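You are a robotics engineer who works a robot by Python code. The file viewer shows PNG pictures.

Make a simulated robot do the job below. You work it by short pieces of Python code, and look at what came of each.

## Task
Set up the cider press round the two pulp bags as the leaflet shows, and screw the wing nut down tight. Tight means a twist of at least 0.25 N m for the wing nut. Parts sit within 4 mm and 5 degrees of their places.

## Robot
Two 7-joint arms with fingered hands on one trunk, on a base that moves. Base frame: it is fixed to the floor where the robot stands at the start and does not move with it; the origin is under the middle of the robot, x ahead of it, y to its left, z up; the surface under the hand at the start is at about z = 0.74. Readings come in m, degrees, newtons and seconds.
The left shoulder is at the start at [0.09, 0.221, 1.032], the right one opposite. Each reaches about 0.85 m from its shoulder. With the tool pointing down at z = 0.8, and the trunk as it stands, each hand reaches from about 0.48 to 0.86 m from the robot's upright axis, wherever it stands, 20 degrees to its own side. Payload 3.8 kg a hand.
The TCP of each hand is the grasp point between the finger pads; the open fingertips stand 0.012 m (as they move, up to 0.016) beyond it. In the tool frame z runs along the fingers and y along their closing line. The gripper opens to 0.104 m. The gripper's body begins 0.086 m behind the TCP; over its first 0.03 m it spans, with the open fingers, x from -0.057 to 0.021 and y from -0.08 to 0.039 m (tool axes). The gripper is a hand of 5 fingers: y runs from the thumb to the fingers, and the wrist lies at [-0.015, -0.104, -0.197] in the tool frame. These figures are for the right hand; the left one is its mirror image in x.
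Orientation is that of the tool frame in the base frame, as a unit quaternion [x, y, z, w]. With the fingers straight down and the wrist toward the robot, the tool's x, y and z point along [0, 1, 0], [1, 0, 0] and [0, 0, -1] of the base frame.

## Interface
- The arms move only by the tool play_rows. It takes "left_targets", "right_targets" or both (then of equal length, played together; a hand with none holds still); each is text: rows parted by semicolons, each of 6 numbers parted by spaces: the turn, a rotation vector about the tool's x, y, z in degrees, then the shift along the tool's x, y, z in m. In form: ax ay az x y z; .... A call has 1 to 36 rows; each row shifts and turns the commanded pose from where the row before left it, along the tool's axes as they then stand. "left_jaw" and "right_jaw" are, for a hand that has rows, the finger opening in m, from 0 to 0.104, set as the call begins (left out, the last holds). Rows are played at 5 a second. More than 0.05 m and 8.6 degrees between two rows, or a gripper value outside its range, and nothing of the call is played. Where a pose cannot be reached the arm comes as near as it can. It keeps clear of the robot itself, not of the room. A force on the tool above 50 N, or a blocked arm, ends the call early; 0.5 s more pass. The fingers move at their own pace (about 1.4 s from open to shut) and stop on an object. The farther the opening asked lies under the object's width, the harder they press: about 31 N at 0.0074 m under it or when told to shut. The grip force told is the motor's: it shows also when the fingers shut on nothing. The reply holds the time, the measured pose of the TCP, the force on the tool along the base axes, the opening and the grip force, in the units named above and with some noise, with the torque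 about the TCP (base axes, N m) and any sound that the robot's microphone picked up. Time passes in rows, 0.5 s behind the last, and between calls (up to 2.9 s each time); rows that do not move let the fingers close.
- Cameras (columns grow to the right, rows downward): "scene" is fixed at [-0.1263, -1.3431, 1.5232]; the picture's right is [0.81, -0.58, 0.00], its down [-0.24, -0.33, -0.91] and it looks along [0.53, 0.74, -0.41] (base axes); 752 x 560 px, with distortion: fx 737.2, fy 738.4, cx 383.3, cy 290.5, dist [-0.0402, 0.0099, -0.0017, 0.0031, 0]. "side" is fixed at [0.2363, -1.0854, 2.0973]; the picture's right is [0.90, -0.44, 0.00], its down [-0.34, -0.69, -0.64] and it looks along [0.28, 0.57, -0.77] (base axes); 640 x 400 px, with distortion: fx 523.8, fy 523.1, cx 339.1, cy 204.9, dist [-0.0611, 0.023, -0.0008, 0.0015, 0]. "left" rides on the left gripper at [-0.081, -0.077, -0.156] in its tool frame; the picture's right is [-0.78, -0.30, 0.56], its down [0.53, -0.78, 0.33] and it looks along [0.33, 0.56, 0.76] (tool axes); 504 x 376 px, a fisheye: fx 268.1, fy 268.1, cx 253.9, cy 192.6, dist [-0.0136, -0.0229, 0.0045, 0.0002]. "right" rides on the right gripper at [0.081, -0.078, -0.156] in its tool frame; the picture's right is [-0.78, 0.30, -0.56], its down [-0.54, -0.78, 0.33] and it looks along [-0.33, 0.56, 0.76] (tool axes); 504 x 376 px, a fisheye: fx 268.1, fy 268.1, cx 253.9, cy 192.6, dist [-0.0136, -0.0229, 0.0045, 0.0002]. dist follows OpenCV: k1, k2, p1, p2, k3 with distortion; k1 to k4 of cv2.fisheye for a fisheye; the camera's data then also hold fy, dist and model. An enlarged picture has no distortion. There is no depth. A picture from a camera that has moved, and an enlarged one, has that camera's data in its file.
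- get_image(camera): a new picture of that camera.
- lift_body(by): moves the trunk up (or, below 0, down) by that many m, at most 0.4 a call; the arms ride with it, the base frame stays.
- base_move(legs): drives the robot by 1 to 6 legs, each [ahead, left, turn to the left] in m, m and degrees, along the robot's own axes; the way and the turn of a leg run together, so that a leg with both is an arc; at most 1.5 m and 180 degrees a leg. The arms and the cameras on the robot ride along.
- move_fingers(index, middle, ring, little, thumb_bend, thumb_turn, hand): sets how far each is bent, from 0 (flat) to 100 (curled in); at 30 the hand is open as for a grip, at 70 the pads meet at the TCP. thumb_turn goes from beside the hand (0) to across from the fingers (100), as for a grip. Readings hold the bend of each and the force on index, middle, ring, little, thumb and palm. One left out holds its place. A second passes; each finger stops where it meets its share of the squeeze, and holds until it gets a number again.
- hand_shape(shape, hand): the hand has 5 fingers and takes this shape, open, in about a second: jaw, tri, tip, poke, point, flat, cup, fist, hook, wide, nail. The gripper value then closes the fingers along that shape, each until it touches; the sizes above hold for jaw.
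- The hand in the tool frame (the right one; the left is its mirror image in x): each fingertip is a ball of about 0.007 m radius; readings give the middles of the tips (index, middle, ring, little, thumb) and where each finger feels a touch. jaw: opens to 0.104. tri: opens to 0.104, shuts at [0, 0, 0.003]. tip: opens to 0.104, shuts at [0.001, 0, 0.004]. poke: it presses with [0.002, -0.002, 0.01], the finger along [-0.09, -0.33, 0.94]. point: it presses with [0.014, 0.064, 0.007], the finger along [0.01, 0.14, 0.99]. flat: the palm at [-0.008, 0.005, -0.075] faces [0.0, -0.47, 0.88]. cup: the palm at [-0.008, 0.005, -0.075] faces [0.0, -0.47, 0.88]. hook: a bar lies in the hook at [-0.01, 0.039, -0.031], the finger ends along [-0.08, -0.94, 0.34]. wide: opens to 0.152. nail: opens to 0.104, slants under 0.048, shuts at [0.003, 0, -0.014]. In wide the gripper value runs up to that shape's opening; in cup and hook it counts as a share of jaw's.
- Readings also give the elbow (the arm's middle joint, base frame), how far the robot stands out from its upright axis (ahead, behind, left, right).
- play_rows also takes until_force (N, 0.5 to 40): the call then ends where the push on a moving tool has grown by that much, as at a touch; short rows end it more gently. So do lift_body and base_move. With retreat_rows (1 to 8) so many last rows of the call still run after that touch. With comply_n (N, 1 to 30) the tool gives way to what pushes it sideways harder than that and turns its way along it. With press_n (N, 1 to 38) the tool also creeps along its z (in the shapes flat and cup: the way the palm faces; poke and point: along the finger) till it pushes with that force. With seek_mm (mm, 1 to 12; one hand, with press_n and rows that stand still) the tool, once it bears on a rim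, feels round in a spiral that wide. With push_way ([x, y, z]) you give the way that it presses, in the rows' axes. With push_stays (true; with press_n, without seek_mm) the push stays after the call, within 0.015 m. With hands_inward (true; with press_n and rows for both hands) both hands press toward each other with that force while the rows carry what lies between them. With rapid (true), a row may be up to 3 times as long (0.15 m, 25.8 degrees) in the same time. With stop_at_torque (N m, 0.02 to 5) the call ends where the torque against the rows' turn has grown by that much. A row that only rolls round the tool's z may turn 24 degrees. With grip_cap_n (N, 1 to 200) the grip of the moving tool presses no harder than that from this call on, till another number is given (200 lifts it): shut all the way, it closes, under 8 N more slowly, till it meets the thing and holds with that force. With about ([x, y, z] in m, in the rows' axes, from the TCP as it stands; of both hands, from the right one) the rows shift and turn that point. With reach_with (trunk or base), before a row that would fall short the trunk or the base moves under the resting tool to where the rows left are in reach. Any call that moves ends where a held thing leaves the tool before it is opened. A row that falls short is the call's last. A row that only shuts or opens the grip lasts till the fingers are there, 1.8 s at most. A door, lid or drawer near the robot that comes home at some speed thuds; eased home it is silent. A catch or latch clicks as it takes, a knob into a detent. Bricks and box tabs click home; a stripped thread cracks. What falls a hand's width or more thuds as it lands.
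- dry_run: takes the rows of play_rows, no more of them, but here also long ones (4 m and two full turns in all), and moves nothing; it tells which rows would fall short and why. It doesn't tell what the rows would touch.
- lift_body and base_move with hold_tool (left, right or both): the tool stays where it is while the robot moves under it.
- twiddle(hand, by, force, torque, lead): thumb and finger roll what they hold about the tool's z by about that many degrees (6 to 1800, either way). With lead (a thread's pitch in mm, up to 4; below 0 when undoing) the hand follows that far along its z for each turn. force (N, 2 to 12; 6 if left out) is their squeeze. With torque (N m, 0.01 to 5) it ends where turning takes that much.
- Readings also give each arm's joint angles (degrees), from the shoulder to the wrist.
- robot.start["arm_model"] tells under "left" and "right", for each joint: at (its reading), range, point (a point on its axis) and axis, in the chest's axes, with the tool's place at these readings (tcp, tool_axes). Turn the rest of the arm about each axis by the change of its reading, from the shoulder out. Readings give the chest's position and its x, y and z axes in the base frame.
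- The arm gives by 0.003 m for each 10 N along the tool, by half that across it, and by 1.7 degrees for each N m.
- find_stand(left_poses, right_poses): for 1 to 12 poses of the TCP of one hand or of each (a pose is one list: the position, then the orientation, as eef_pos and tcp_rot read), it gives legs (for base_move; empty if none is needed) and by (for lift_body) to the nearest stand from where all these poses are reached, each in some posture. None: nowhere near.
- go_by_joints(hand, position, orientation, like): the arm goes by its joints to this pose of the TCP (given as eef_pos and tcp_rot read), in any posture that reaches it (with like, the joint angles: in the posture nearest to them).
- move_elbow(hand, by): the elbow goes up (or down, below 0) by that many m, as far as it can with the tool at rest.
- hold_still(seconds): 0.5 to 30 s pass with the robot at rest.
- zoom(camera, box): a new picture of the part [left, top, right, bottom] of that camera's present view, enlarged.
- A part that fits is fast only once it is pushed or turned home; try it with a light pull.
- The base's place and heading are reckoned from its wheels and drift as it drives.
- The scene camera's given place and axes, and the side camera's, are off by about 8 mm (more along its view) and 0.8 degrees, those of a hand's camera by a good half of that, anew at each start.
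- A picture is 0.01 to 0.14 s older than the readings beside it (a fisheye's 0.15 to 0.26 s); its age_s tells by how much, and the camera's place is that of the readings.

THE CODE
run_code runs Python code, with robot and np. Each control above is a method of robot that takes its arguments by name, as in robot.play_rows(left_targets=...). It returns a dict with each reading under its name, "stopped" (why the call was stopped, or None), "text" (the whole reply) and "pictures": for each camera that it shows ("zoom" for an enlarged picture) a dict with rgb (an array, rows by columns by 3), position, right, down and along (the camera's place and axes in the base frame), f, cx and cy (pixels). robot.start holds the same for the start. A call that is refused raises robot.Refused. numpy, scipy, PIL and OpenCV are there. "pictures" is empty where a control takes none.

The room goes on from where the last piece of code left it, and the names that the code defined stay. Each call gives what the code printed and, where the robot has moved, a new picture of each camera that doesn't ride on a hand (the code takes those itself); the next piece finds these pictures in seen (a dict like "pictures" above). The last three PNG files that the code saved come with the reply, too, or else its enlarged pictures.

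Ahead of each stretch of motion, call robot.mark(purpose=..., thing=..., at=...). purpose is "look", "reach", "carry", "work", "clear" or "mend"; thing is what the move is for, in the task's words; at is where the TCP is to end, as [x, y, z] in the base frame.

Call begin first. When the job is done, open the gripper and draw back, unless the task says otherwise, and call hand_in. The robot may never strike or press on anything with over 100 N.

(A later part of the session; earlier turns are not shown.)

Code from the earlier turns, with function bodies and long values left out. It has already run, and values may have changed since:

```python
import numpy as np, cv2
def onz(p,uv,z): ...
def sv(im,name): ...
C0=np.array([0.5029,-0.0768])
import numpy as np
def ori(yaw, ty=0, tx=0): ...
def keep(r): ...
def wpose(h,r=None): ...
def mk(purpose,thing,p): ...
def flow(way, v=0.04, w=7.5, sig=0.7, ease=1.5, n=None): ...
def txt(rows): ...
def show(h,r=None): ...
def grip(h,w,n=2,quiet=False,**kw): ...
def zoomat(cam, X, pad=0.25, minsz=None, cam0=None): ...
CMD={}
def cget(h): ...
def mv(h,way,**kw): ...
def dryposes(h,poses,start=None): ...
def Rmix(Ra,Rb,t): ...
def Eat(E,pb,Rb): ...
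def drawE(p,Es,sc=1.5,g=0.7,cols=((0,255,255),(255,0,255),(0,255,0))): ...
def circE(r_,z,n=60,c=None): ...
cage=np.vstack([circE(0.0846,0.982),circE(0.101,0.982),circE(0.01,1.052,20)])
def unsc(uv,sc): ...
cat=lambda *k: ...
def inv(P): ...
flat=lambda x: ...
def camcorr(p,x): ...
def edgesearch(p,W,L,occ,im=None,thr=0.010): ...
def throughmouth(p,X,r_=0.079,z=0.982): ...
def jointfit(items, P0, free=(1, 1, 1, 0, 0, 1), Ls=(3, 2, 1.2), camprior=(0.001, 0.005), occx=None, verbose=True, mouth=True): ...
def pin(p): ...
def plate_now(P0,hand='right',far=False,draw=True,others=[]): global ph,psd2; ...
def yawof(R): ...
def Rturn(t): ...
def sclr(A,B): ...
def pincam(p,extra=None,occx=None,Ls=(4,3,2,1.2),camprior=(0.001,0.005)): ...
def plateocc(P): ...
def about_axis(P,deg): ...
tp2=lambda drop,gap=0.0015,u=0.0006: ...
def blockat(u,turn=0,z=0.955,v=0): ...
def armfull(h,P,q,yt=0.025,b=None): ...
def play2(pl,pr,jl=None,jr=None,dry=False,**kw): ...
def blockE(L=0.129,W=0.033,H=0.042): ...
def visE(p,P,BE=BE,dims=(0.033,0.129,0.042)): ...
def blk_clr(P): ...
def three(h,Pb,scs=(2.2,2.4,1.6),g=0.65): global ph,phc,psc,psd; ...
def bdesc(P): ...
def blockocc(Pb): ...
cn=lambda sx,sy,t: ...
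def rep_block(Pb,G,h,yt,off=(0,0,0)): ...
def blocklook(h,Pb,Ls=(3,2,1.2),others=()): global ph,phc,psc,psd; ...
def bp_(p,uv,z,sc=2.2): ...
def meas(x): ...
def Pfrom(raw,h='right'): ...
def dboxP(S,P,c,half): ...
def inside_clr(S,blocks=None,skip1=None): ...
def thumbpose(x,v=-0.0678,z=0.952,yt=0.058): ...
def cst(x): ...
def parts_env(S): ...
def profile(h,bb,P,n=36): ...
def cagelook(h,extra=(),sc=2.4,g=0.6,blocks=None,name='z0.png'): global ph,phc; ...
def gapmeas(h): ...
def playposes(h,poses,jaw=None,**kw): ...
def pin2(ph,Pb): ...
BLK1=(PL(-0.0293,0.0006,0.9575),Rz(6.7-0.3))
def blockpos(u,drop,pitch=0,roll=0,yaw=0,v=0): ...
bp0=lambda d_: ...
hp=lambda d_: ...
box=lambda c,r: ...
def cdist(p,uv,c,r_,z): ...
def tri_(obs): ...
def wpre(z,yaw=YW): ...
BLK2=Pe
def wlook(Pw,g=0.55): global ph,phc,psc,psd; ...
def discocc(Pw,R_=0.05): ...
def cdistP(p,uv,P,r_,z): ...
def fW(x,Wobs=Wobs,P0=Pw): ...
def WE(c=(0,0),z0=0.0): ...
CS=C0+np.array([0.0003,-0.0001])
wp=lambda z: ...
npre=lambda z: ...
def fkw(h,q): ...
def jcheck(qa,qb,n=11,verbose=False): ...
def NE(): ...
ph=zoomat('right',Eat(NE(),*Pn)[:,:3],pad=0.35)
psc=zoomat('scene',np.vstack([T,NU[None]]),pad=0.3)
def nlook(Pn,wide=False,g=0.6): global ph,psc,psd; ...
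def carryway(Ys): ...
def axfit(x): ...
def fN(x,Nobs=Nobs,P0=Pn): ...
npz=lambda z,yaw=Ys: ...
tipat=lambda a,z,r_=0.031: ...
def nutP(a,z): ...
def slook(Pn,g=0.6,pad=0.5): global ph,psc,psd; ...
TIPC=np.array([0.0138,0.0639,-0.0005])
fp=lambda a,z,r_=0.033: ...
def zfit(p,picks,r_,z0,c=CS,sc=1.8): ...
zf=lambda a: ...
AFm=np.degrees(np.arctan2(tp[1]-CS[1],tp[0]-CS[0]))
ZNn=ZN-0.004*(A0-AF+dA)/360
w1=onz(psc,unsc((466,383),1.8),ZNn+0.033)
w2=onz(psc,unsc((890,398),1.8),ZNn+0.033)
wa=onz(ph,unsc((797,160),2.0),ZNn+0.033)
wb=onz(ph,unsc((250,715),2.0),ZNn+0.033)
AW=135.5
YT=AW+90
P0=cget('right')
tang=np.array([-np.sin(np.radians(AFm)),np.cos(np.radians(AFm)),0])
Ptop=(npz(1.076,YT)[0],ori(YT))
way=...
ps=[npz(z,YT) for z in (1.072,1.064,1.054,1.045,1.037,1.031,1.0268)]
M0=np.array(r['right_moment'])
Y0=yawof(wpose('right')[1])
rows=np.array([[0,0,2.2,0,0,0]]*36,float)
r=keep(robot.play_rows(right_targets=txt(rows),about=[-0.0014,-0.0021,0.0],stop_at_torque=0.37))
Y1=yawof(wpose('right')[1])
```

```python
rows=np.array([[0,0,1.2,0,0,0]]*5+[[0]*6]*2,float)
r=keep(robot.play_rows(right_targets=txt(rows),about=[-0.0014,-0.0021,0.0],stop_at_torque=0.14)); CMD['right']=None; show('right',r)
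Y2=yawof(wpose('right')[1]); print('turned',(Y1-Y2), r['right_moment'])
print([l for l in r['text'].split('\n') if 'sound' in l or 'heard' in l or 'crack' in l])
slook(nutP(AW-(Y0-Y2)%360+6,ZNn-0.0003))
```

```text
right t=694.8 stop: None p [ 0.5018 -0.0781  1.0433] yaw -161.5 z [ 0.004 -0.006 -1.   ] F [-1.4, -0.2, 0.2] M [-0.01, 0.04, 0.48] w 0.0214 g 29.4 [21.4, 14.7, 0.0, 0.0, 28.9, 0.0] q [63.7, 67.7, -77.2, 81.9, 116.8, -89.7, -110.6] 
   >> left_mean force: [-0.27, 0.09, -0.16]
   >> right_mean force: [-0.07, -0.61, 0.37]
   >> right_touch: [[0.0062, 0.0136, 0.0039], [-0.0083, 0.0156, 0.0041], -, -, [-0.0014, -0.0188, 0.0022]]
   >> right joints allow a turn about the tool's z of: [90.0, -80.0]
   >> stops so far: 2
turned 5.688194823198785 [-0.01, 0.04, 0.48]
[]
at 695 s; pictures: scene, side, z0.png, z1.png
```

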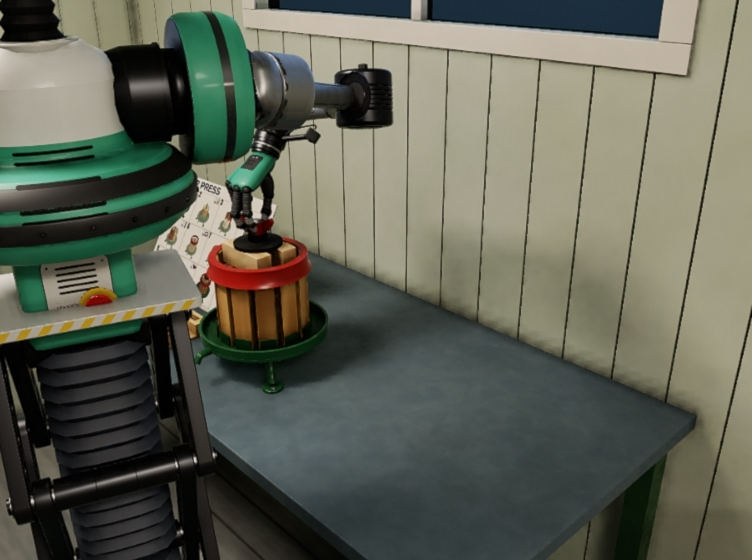

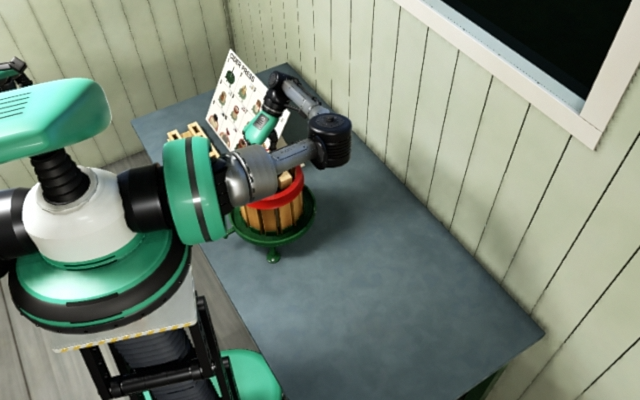

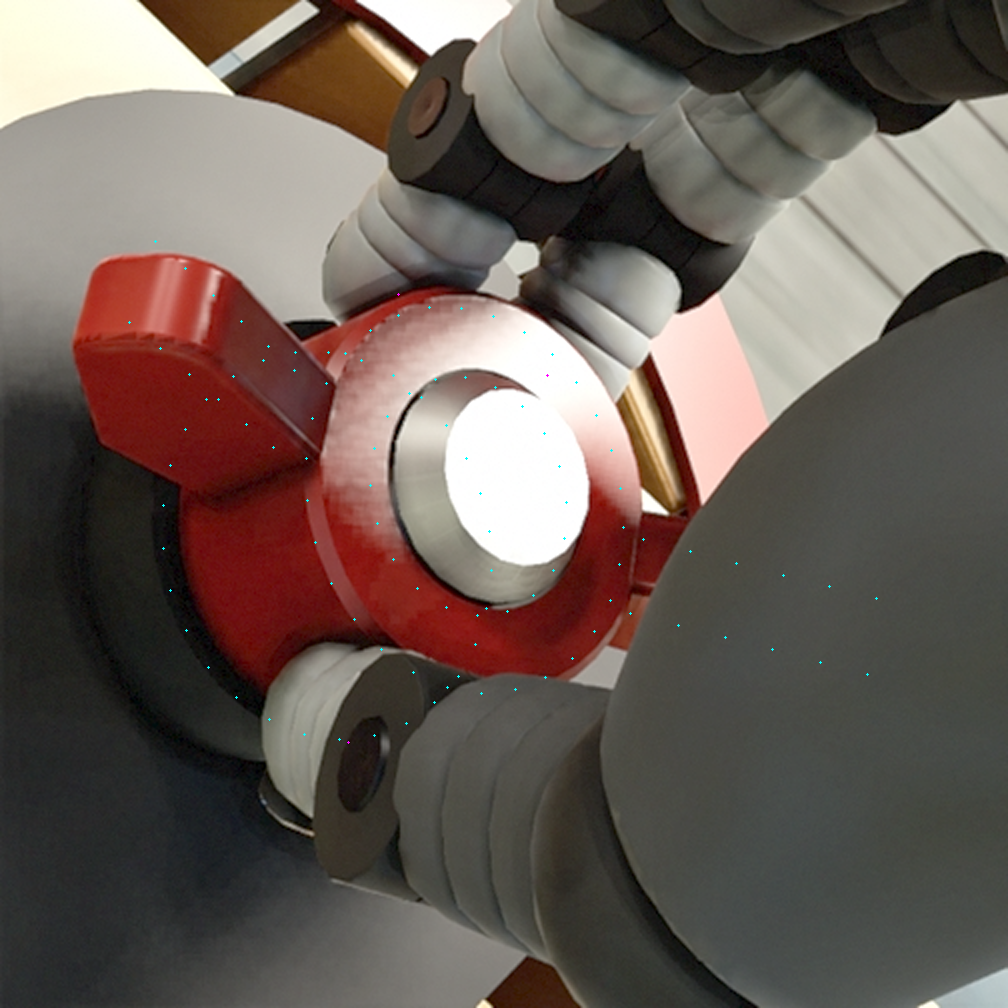

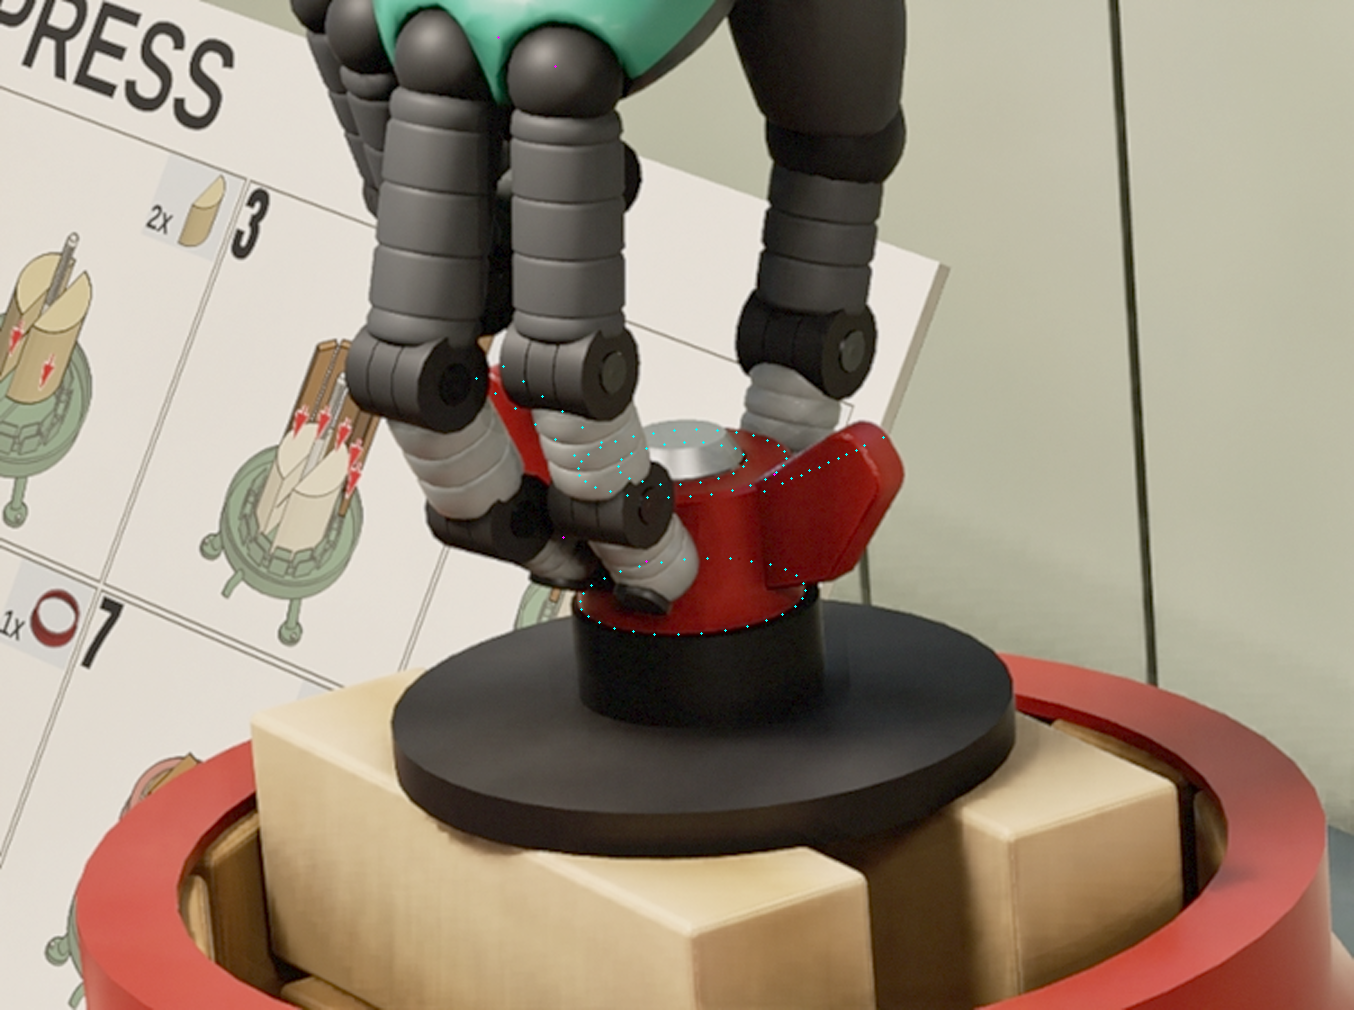

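```python
P0=cget('right'); pre=psc
way=[(P0[0]+[0,0,0.04],P0[1],0.02),(P0[0]+[0.005,-0.04,0.075],ori(192),0.035),(np.array([0.55,-0.22,1.125]),ori(180)),(np.array([0.58,-0.40,1.10]),ori(165))]
ps=[p[:2] for p in flow([P0]+way)]
n_,t_=dryposes('right',ps); print(n_,t_); assert t_==['every row is in reach']
mk('clear','wing nut',way[-1][0])
r=grip('right',0.06,n=4); print(r['right_finger forces']); assert max(r['right_finger forces'])<1
r=mv('right',way,jaw=0.06)
ALL=np.vstack([cage[:,:3],circE(0.14,0.76,12)[:,:3],np.r_[C0,1.06][None]])
psd=zoomat('side',ALL,pad=0.03); psc=zoomat('scene',ALL,pad=0.03)
sv(drawE(psd,[],sc=2.2),'z0.png'); sv(drawE(psc,[],sc=1.8),'z1.png')
X=Eat(NE(),*nutP(114,1.026))[:,:3]; pn=zoomat('scene',X,pad=0.5); sv(drawE(pn,[Eat(NE(),*nutP(AW-(Y0-Y2)%360+6,ZNn-0.0003))],sc=1.8,g=0.6),'z2.png')
```

```text
13 ['every row is in reach']
right t=696.8 stop: None p [ 0.5019 -0.0776  1.0437] yaw -162.3 z [ 0.006 -0.004 -1.   ] F [-0.3, -0.4, 0.7] M [-0.01, -0.03, 0.01] w 0.0598 g 0.0 [0.1, 0.0, 0.0, 0.1, 0.0, 0.0] q [63.7, 67.9, -77.1, 82.1, 116.9, -89.2, -110.0] 
   >> left_mean force: [0.06, -0.06, 0.03]
   >> right_mean force: [-0.18, -0.2, -0.57]
   >> right joints allow a turn about the tool's z of: [90.0, -80.0]
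   >> stops so far: 2
[0.1, 0.0, 0.0, 0.1, 0.0, 0.0]
right t=699.9 stop: None p [ 0.5805 -0.3999  1.101 ] yaw 165.1 z [ 0.004  0.001 -1.   ] F [0.3, -0.9, 0.4] M [0.03, 0.0, 0.0] w 0.0598 g 0.0 [0.1, 0.1, 0.0, 0.0, 0.1, 0.0] q [63.2, 134.0, -94.7, 112.4, 133.8, -78.6, -124.4] 
   >> right joints allow a turn about the tool's z of: [50.0, -90.0]
   >> stops so far: 2
at 700 s; pictures: scene, side, z0.png, z1.png, z2.png
```

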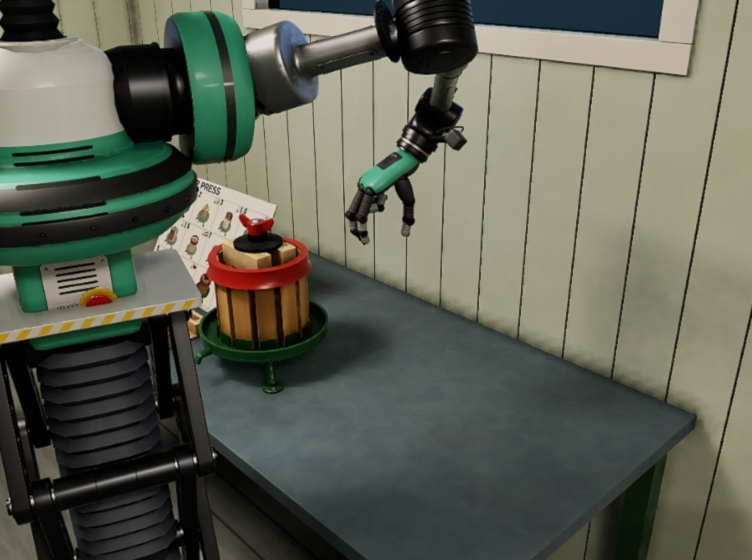

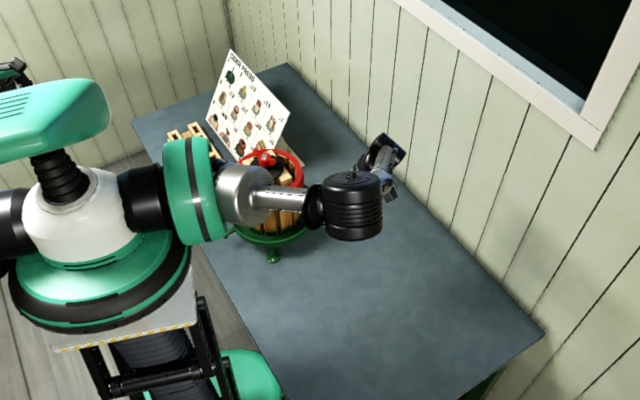

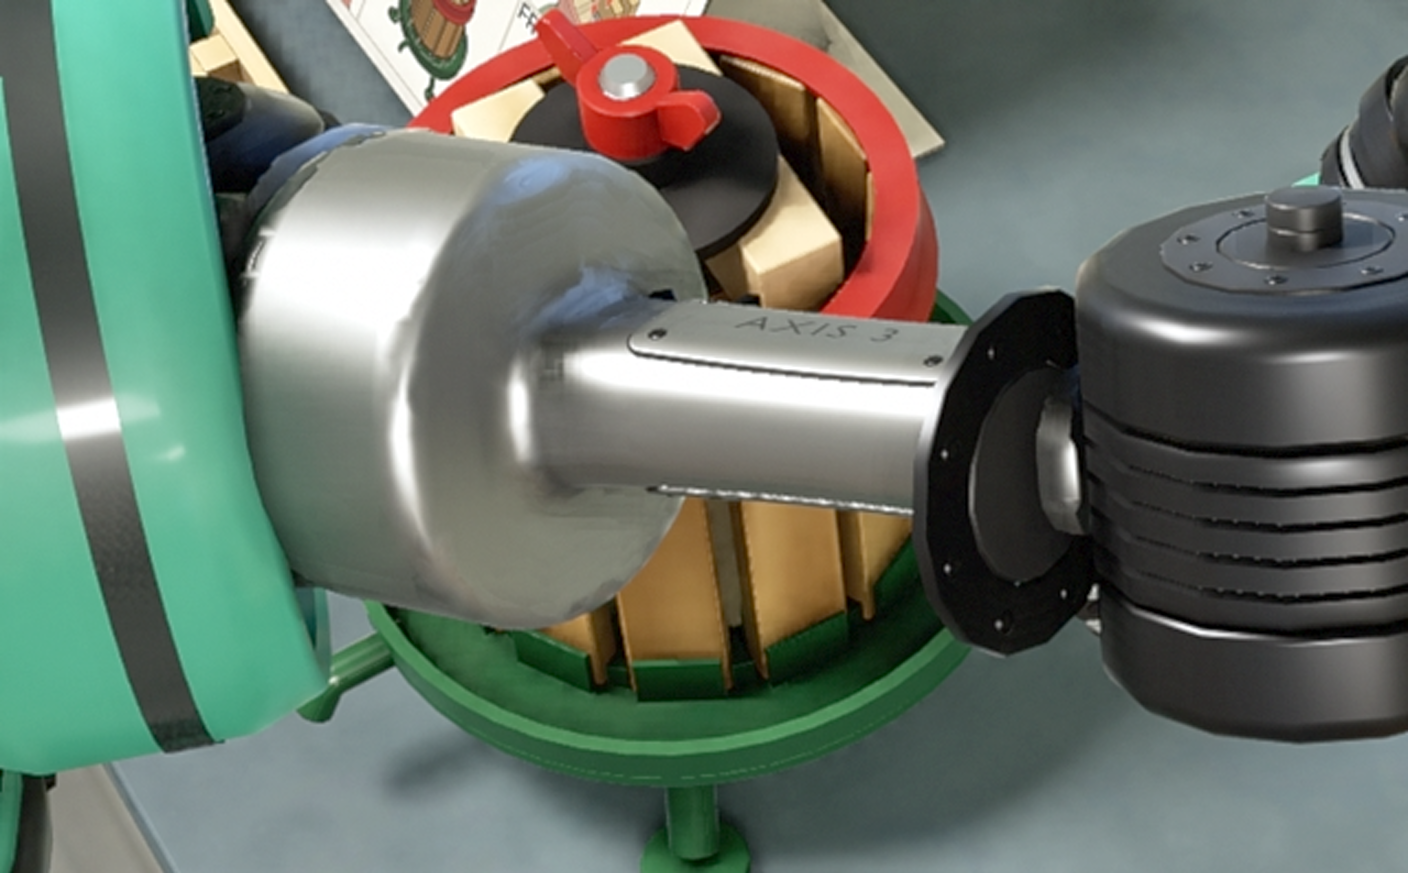

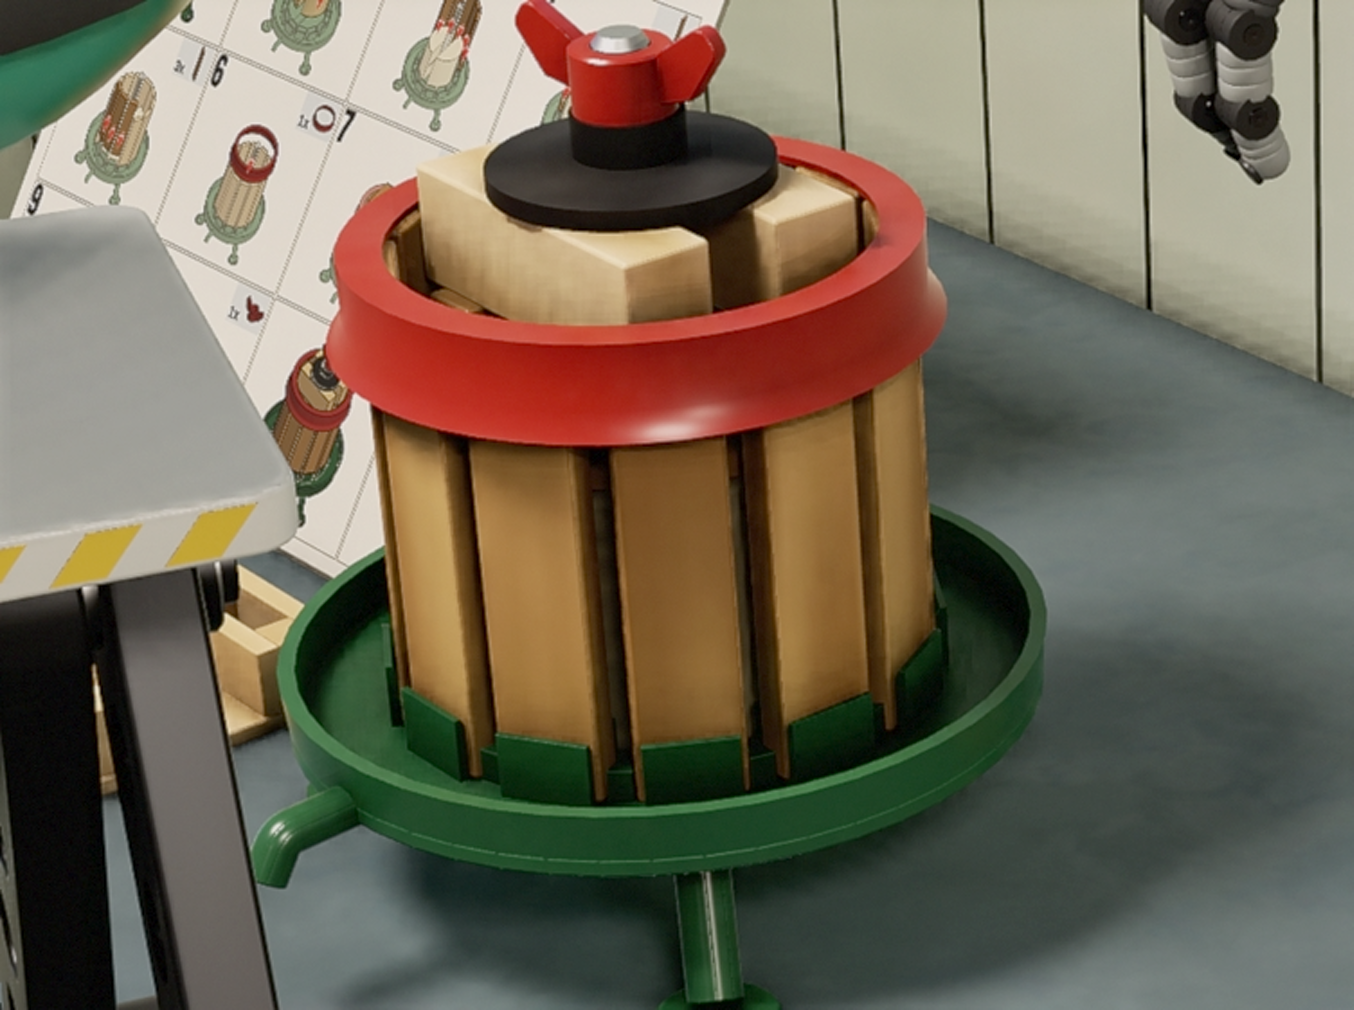

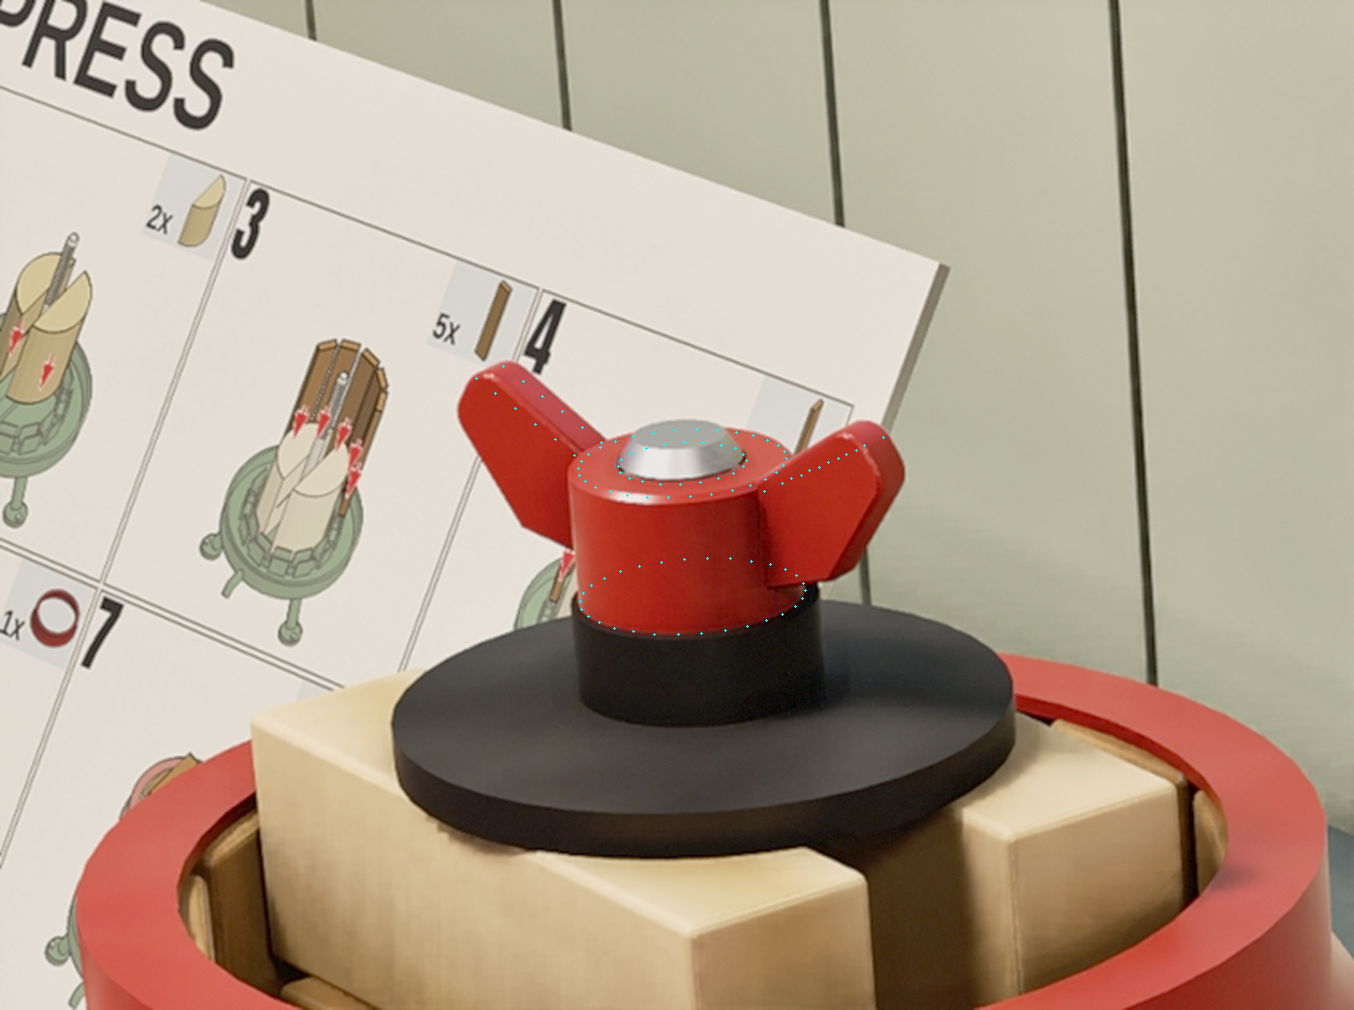

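```python
pr_=zoomat('right',ALL,pad=0.05); sv(drawE(pr_,[],sc=2.0),'z0.png')
pl_=robot.get_image(camera='left')['pictures']['left']; sv(cv2.resize(np.ascontiguousarray(pl_['rgb']),None,fx=2,fy=2,interpolation=cv2.INTER_CUBIC),'z1.png')
sv(drawE(pn,[Eat(visE(pn,BLK1),*BLK1),Eat(visE(pn,BLK2),*BLK2),cage],sc=1.8,g=0.6),'z2.png')
```

```text
at 700 s; pictures: z0.png, z1.png, z2.png
```

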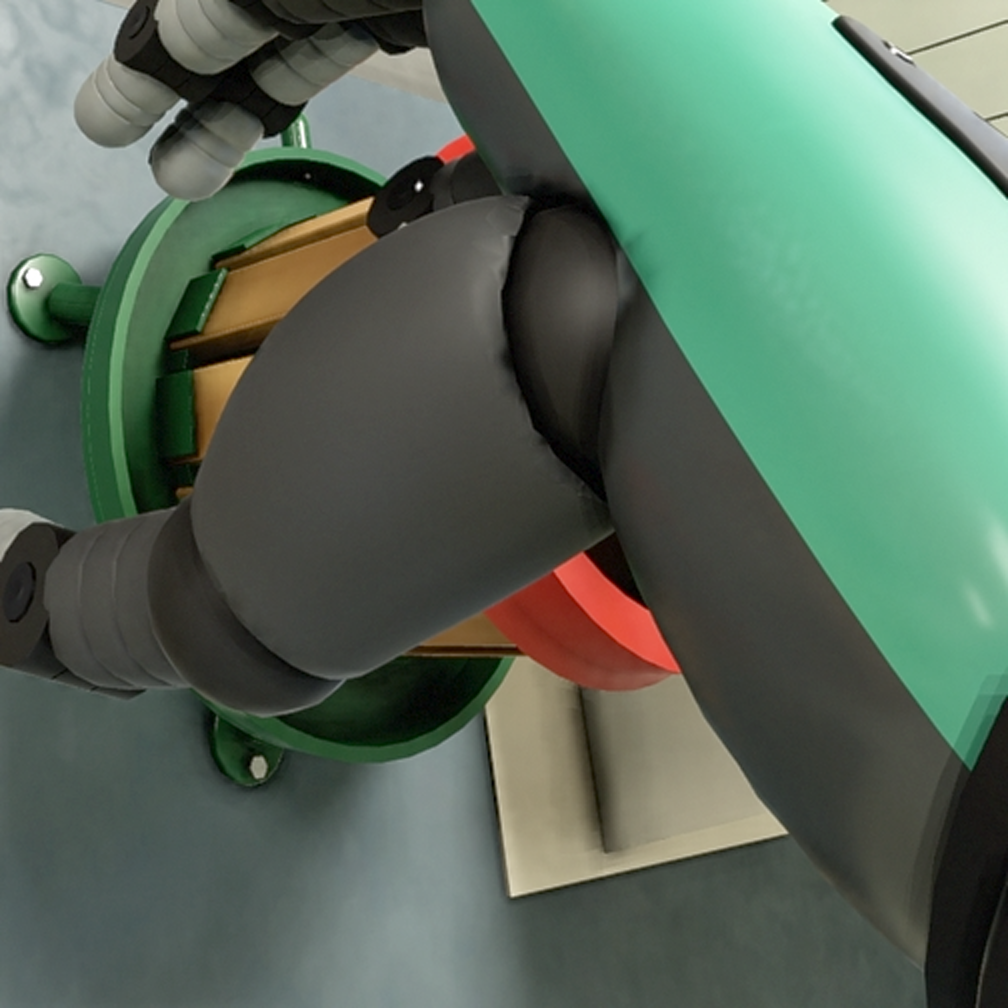

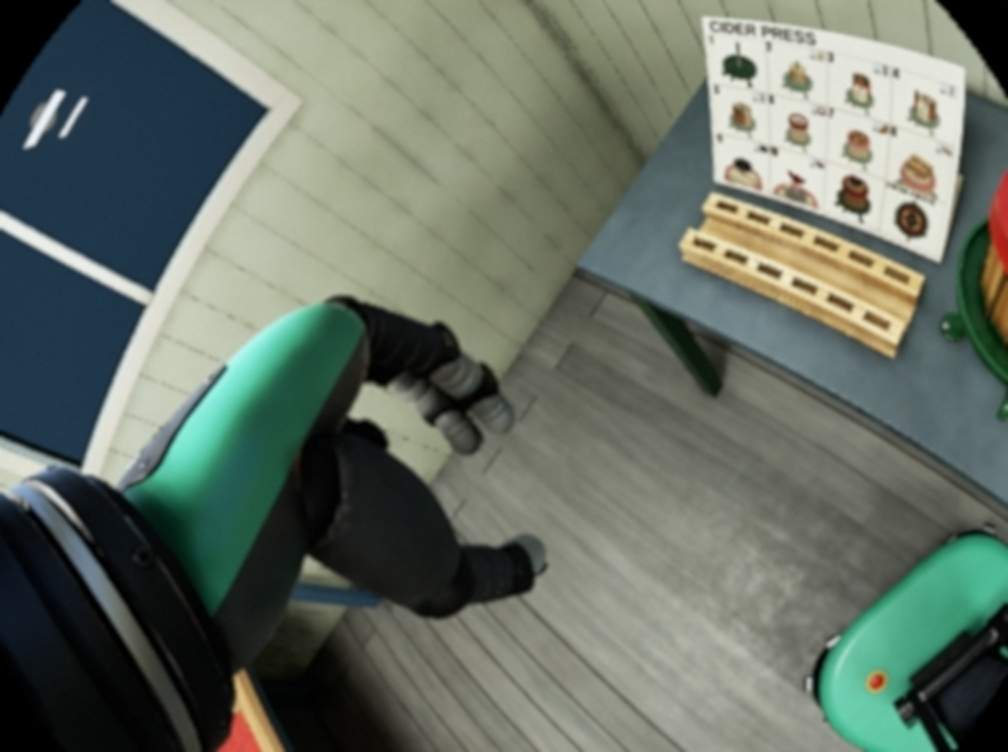

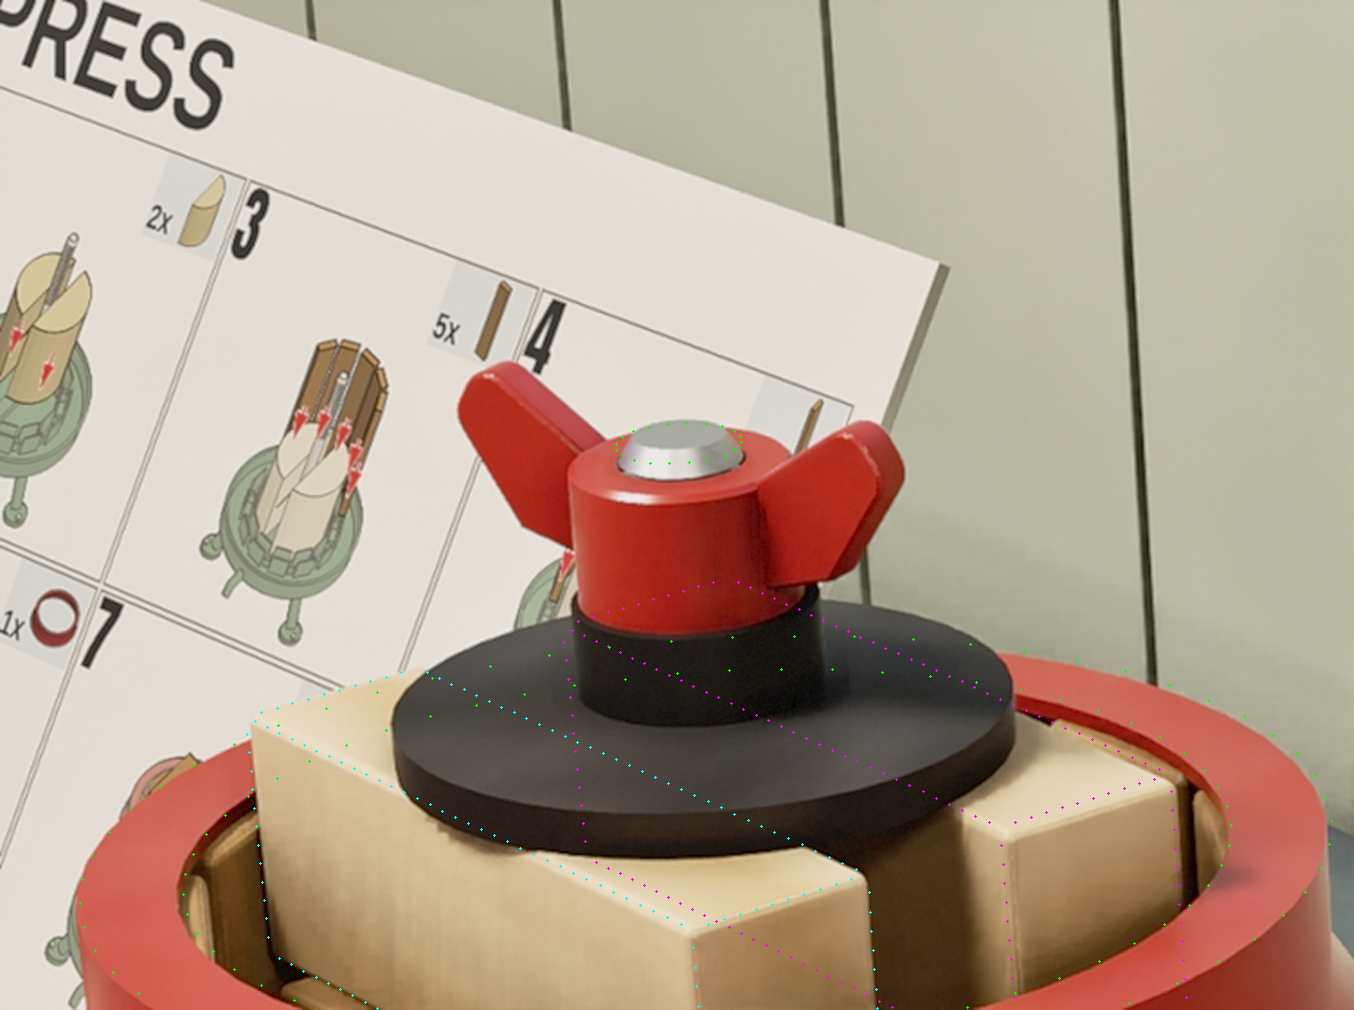

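Request:
hand_in()

```text
Handed in.
```

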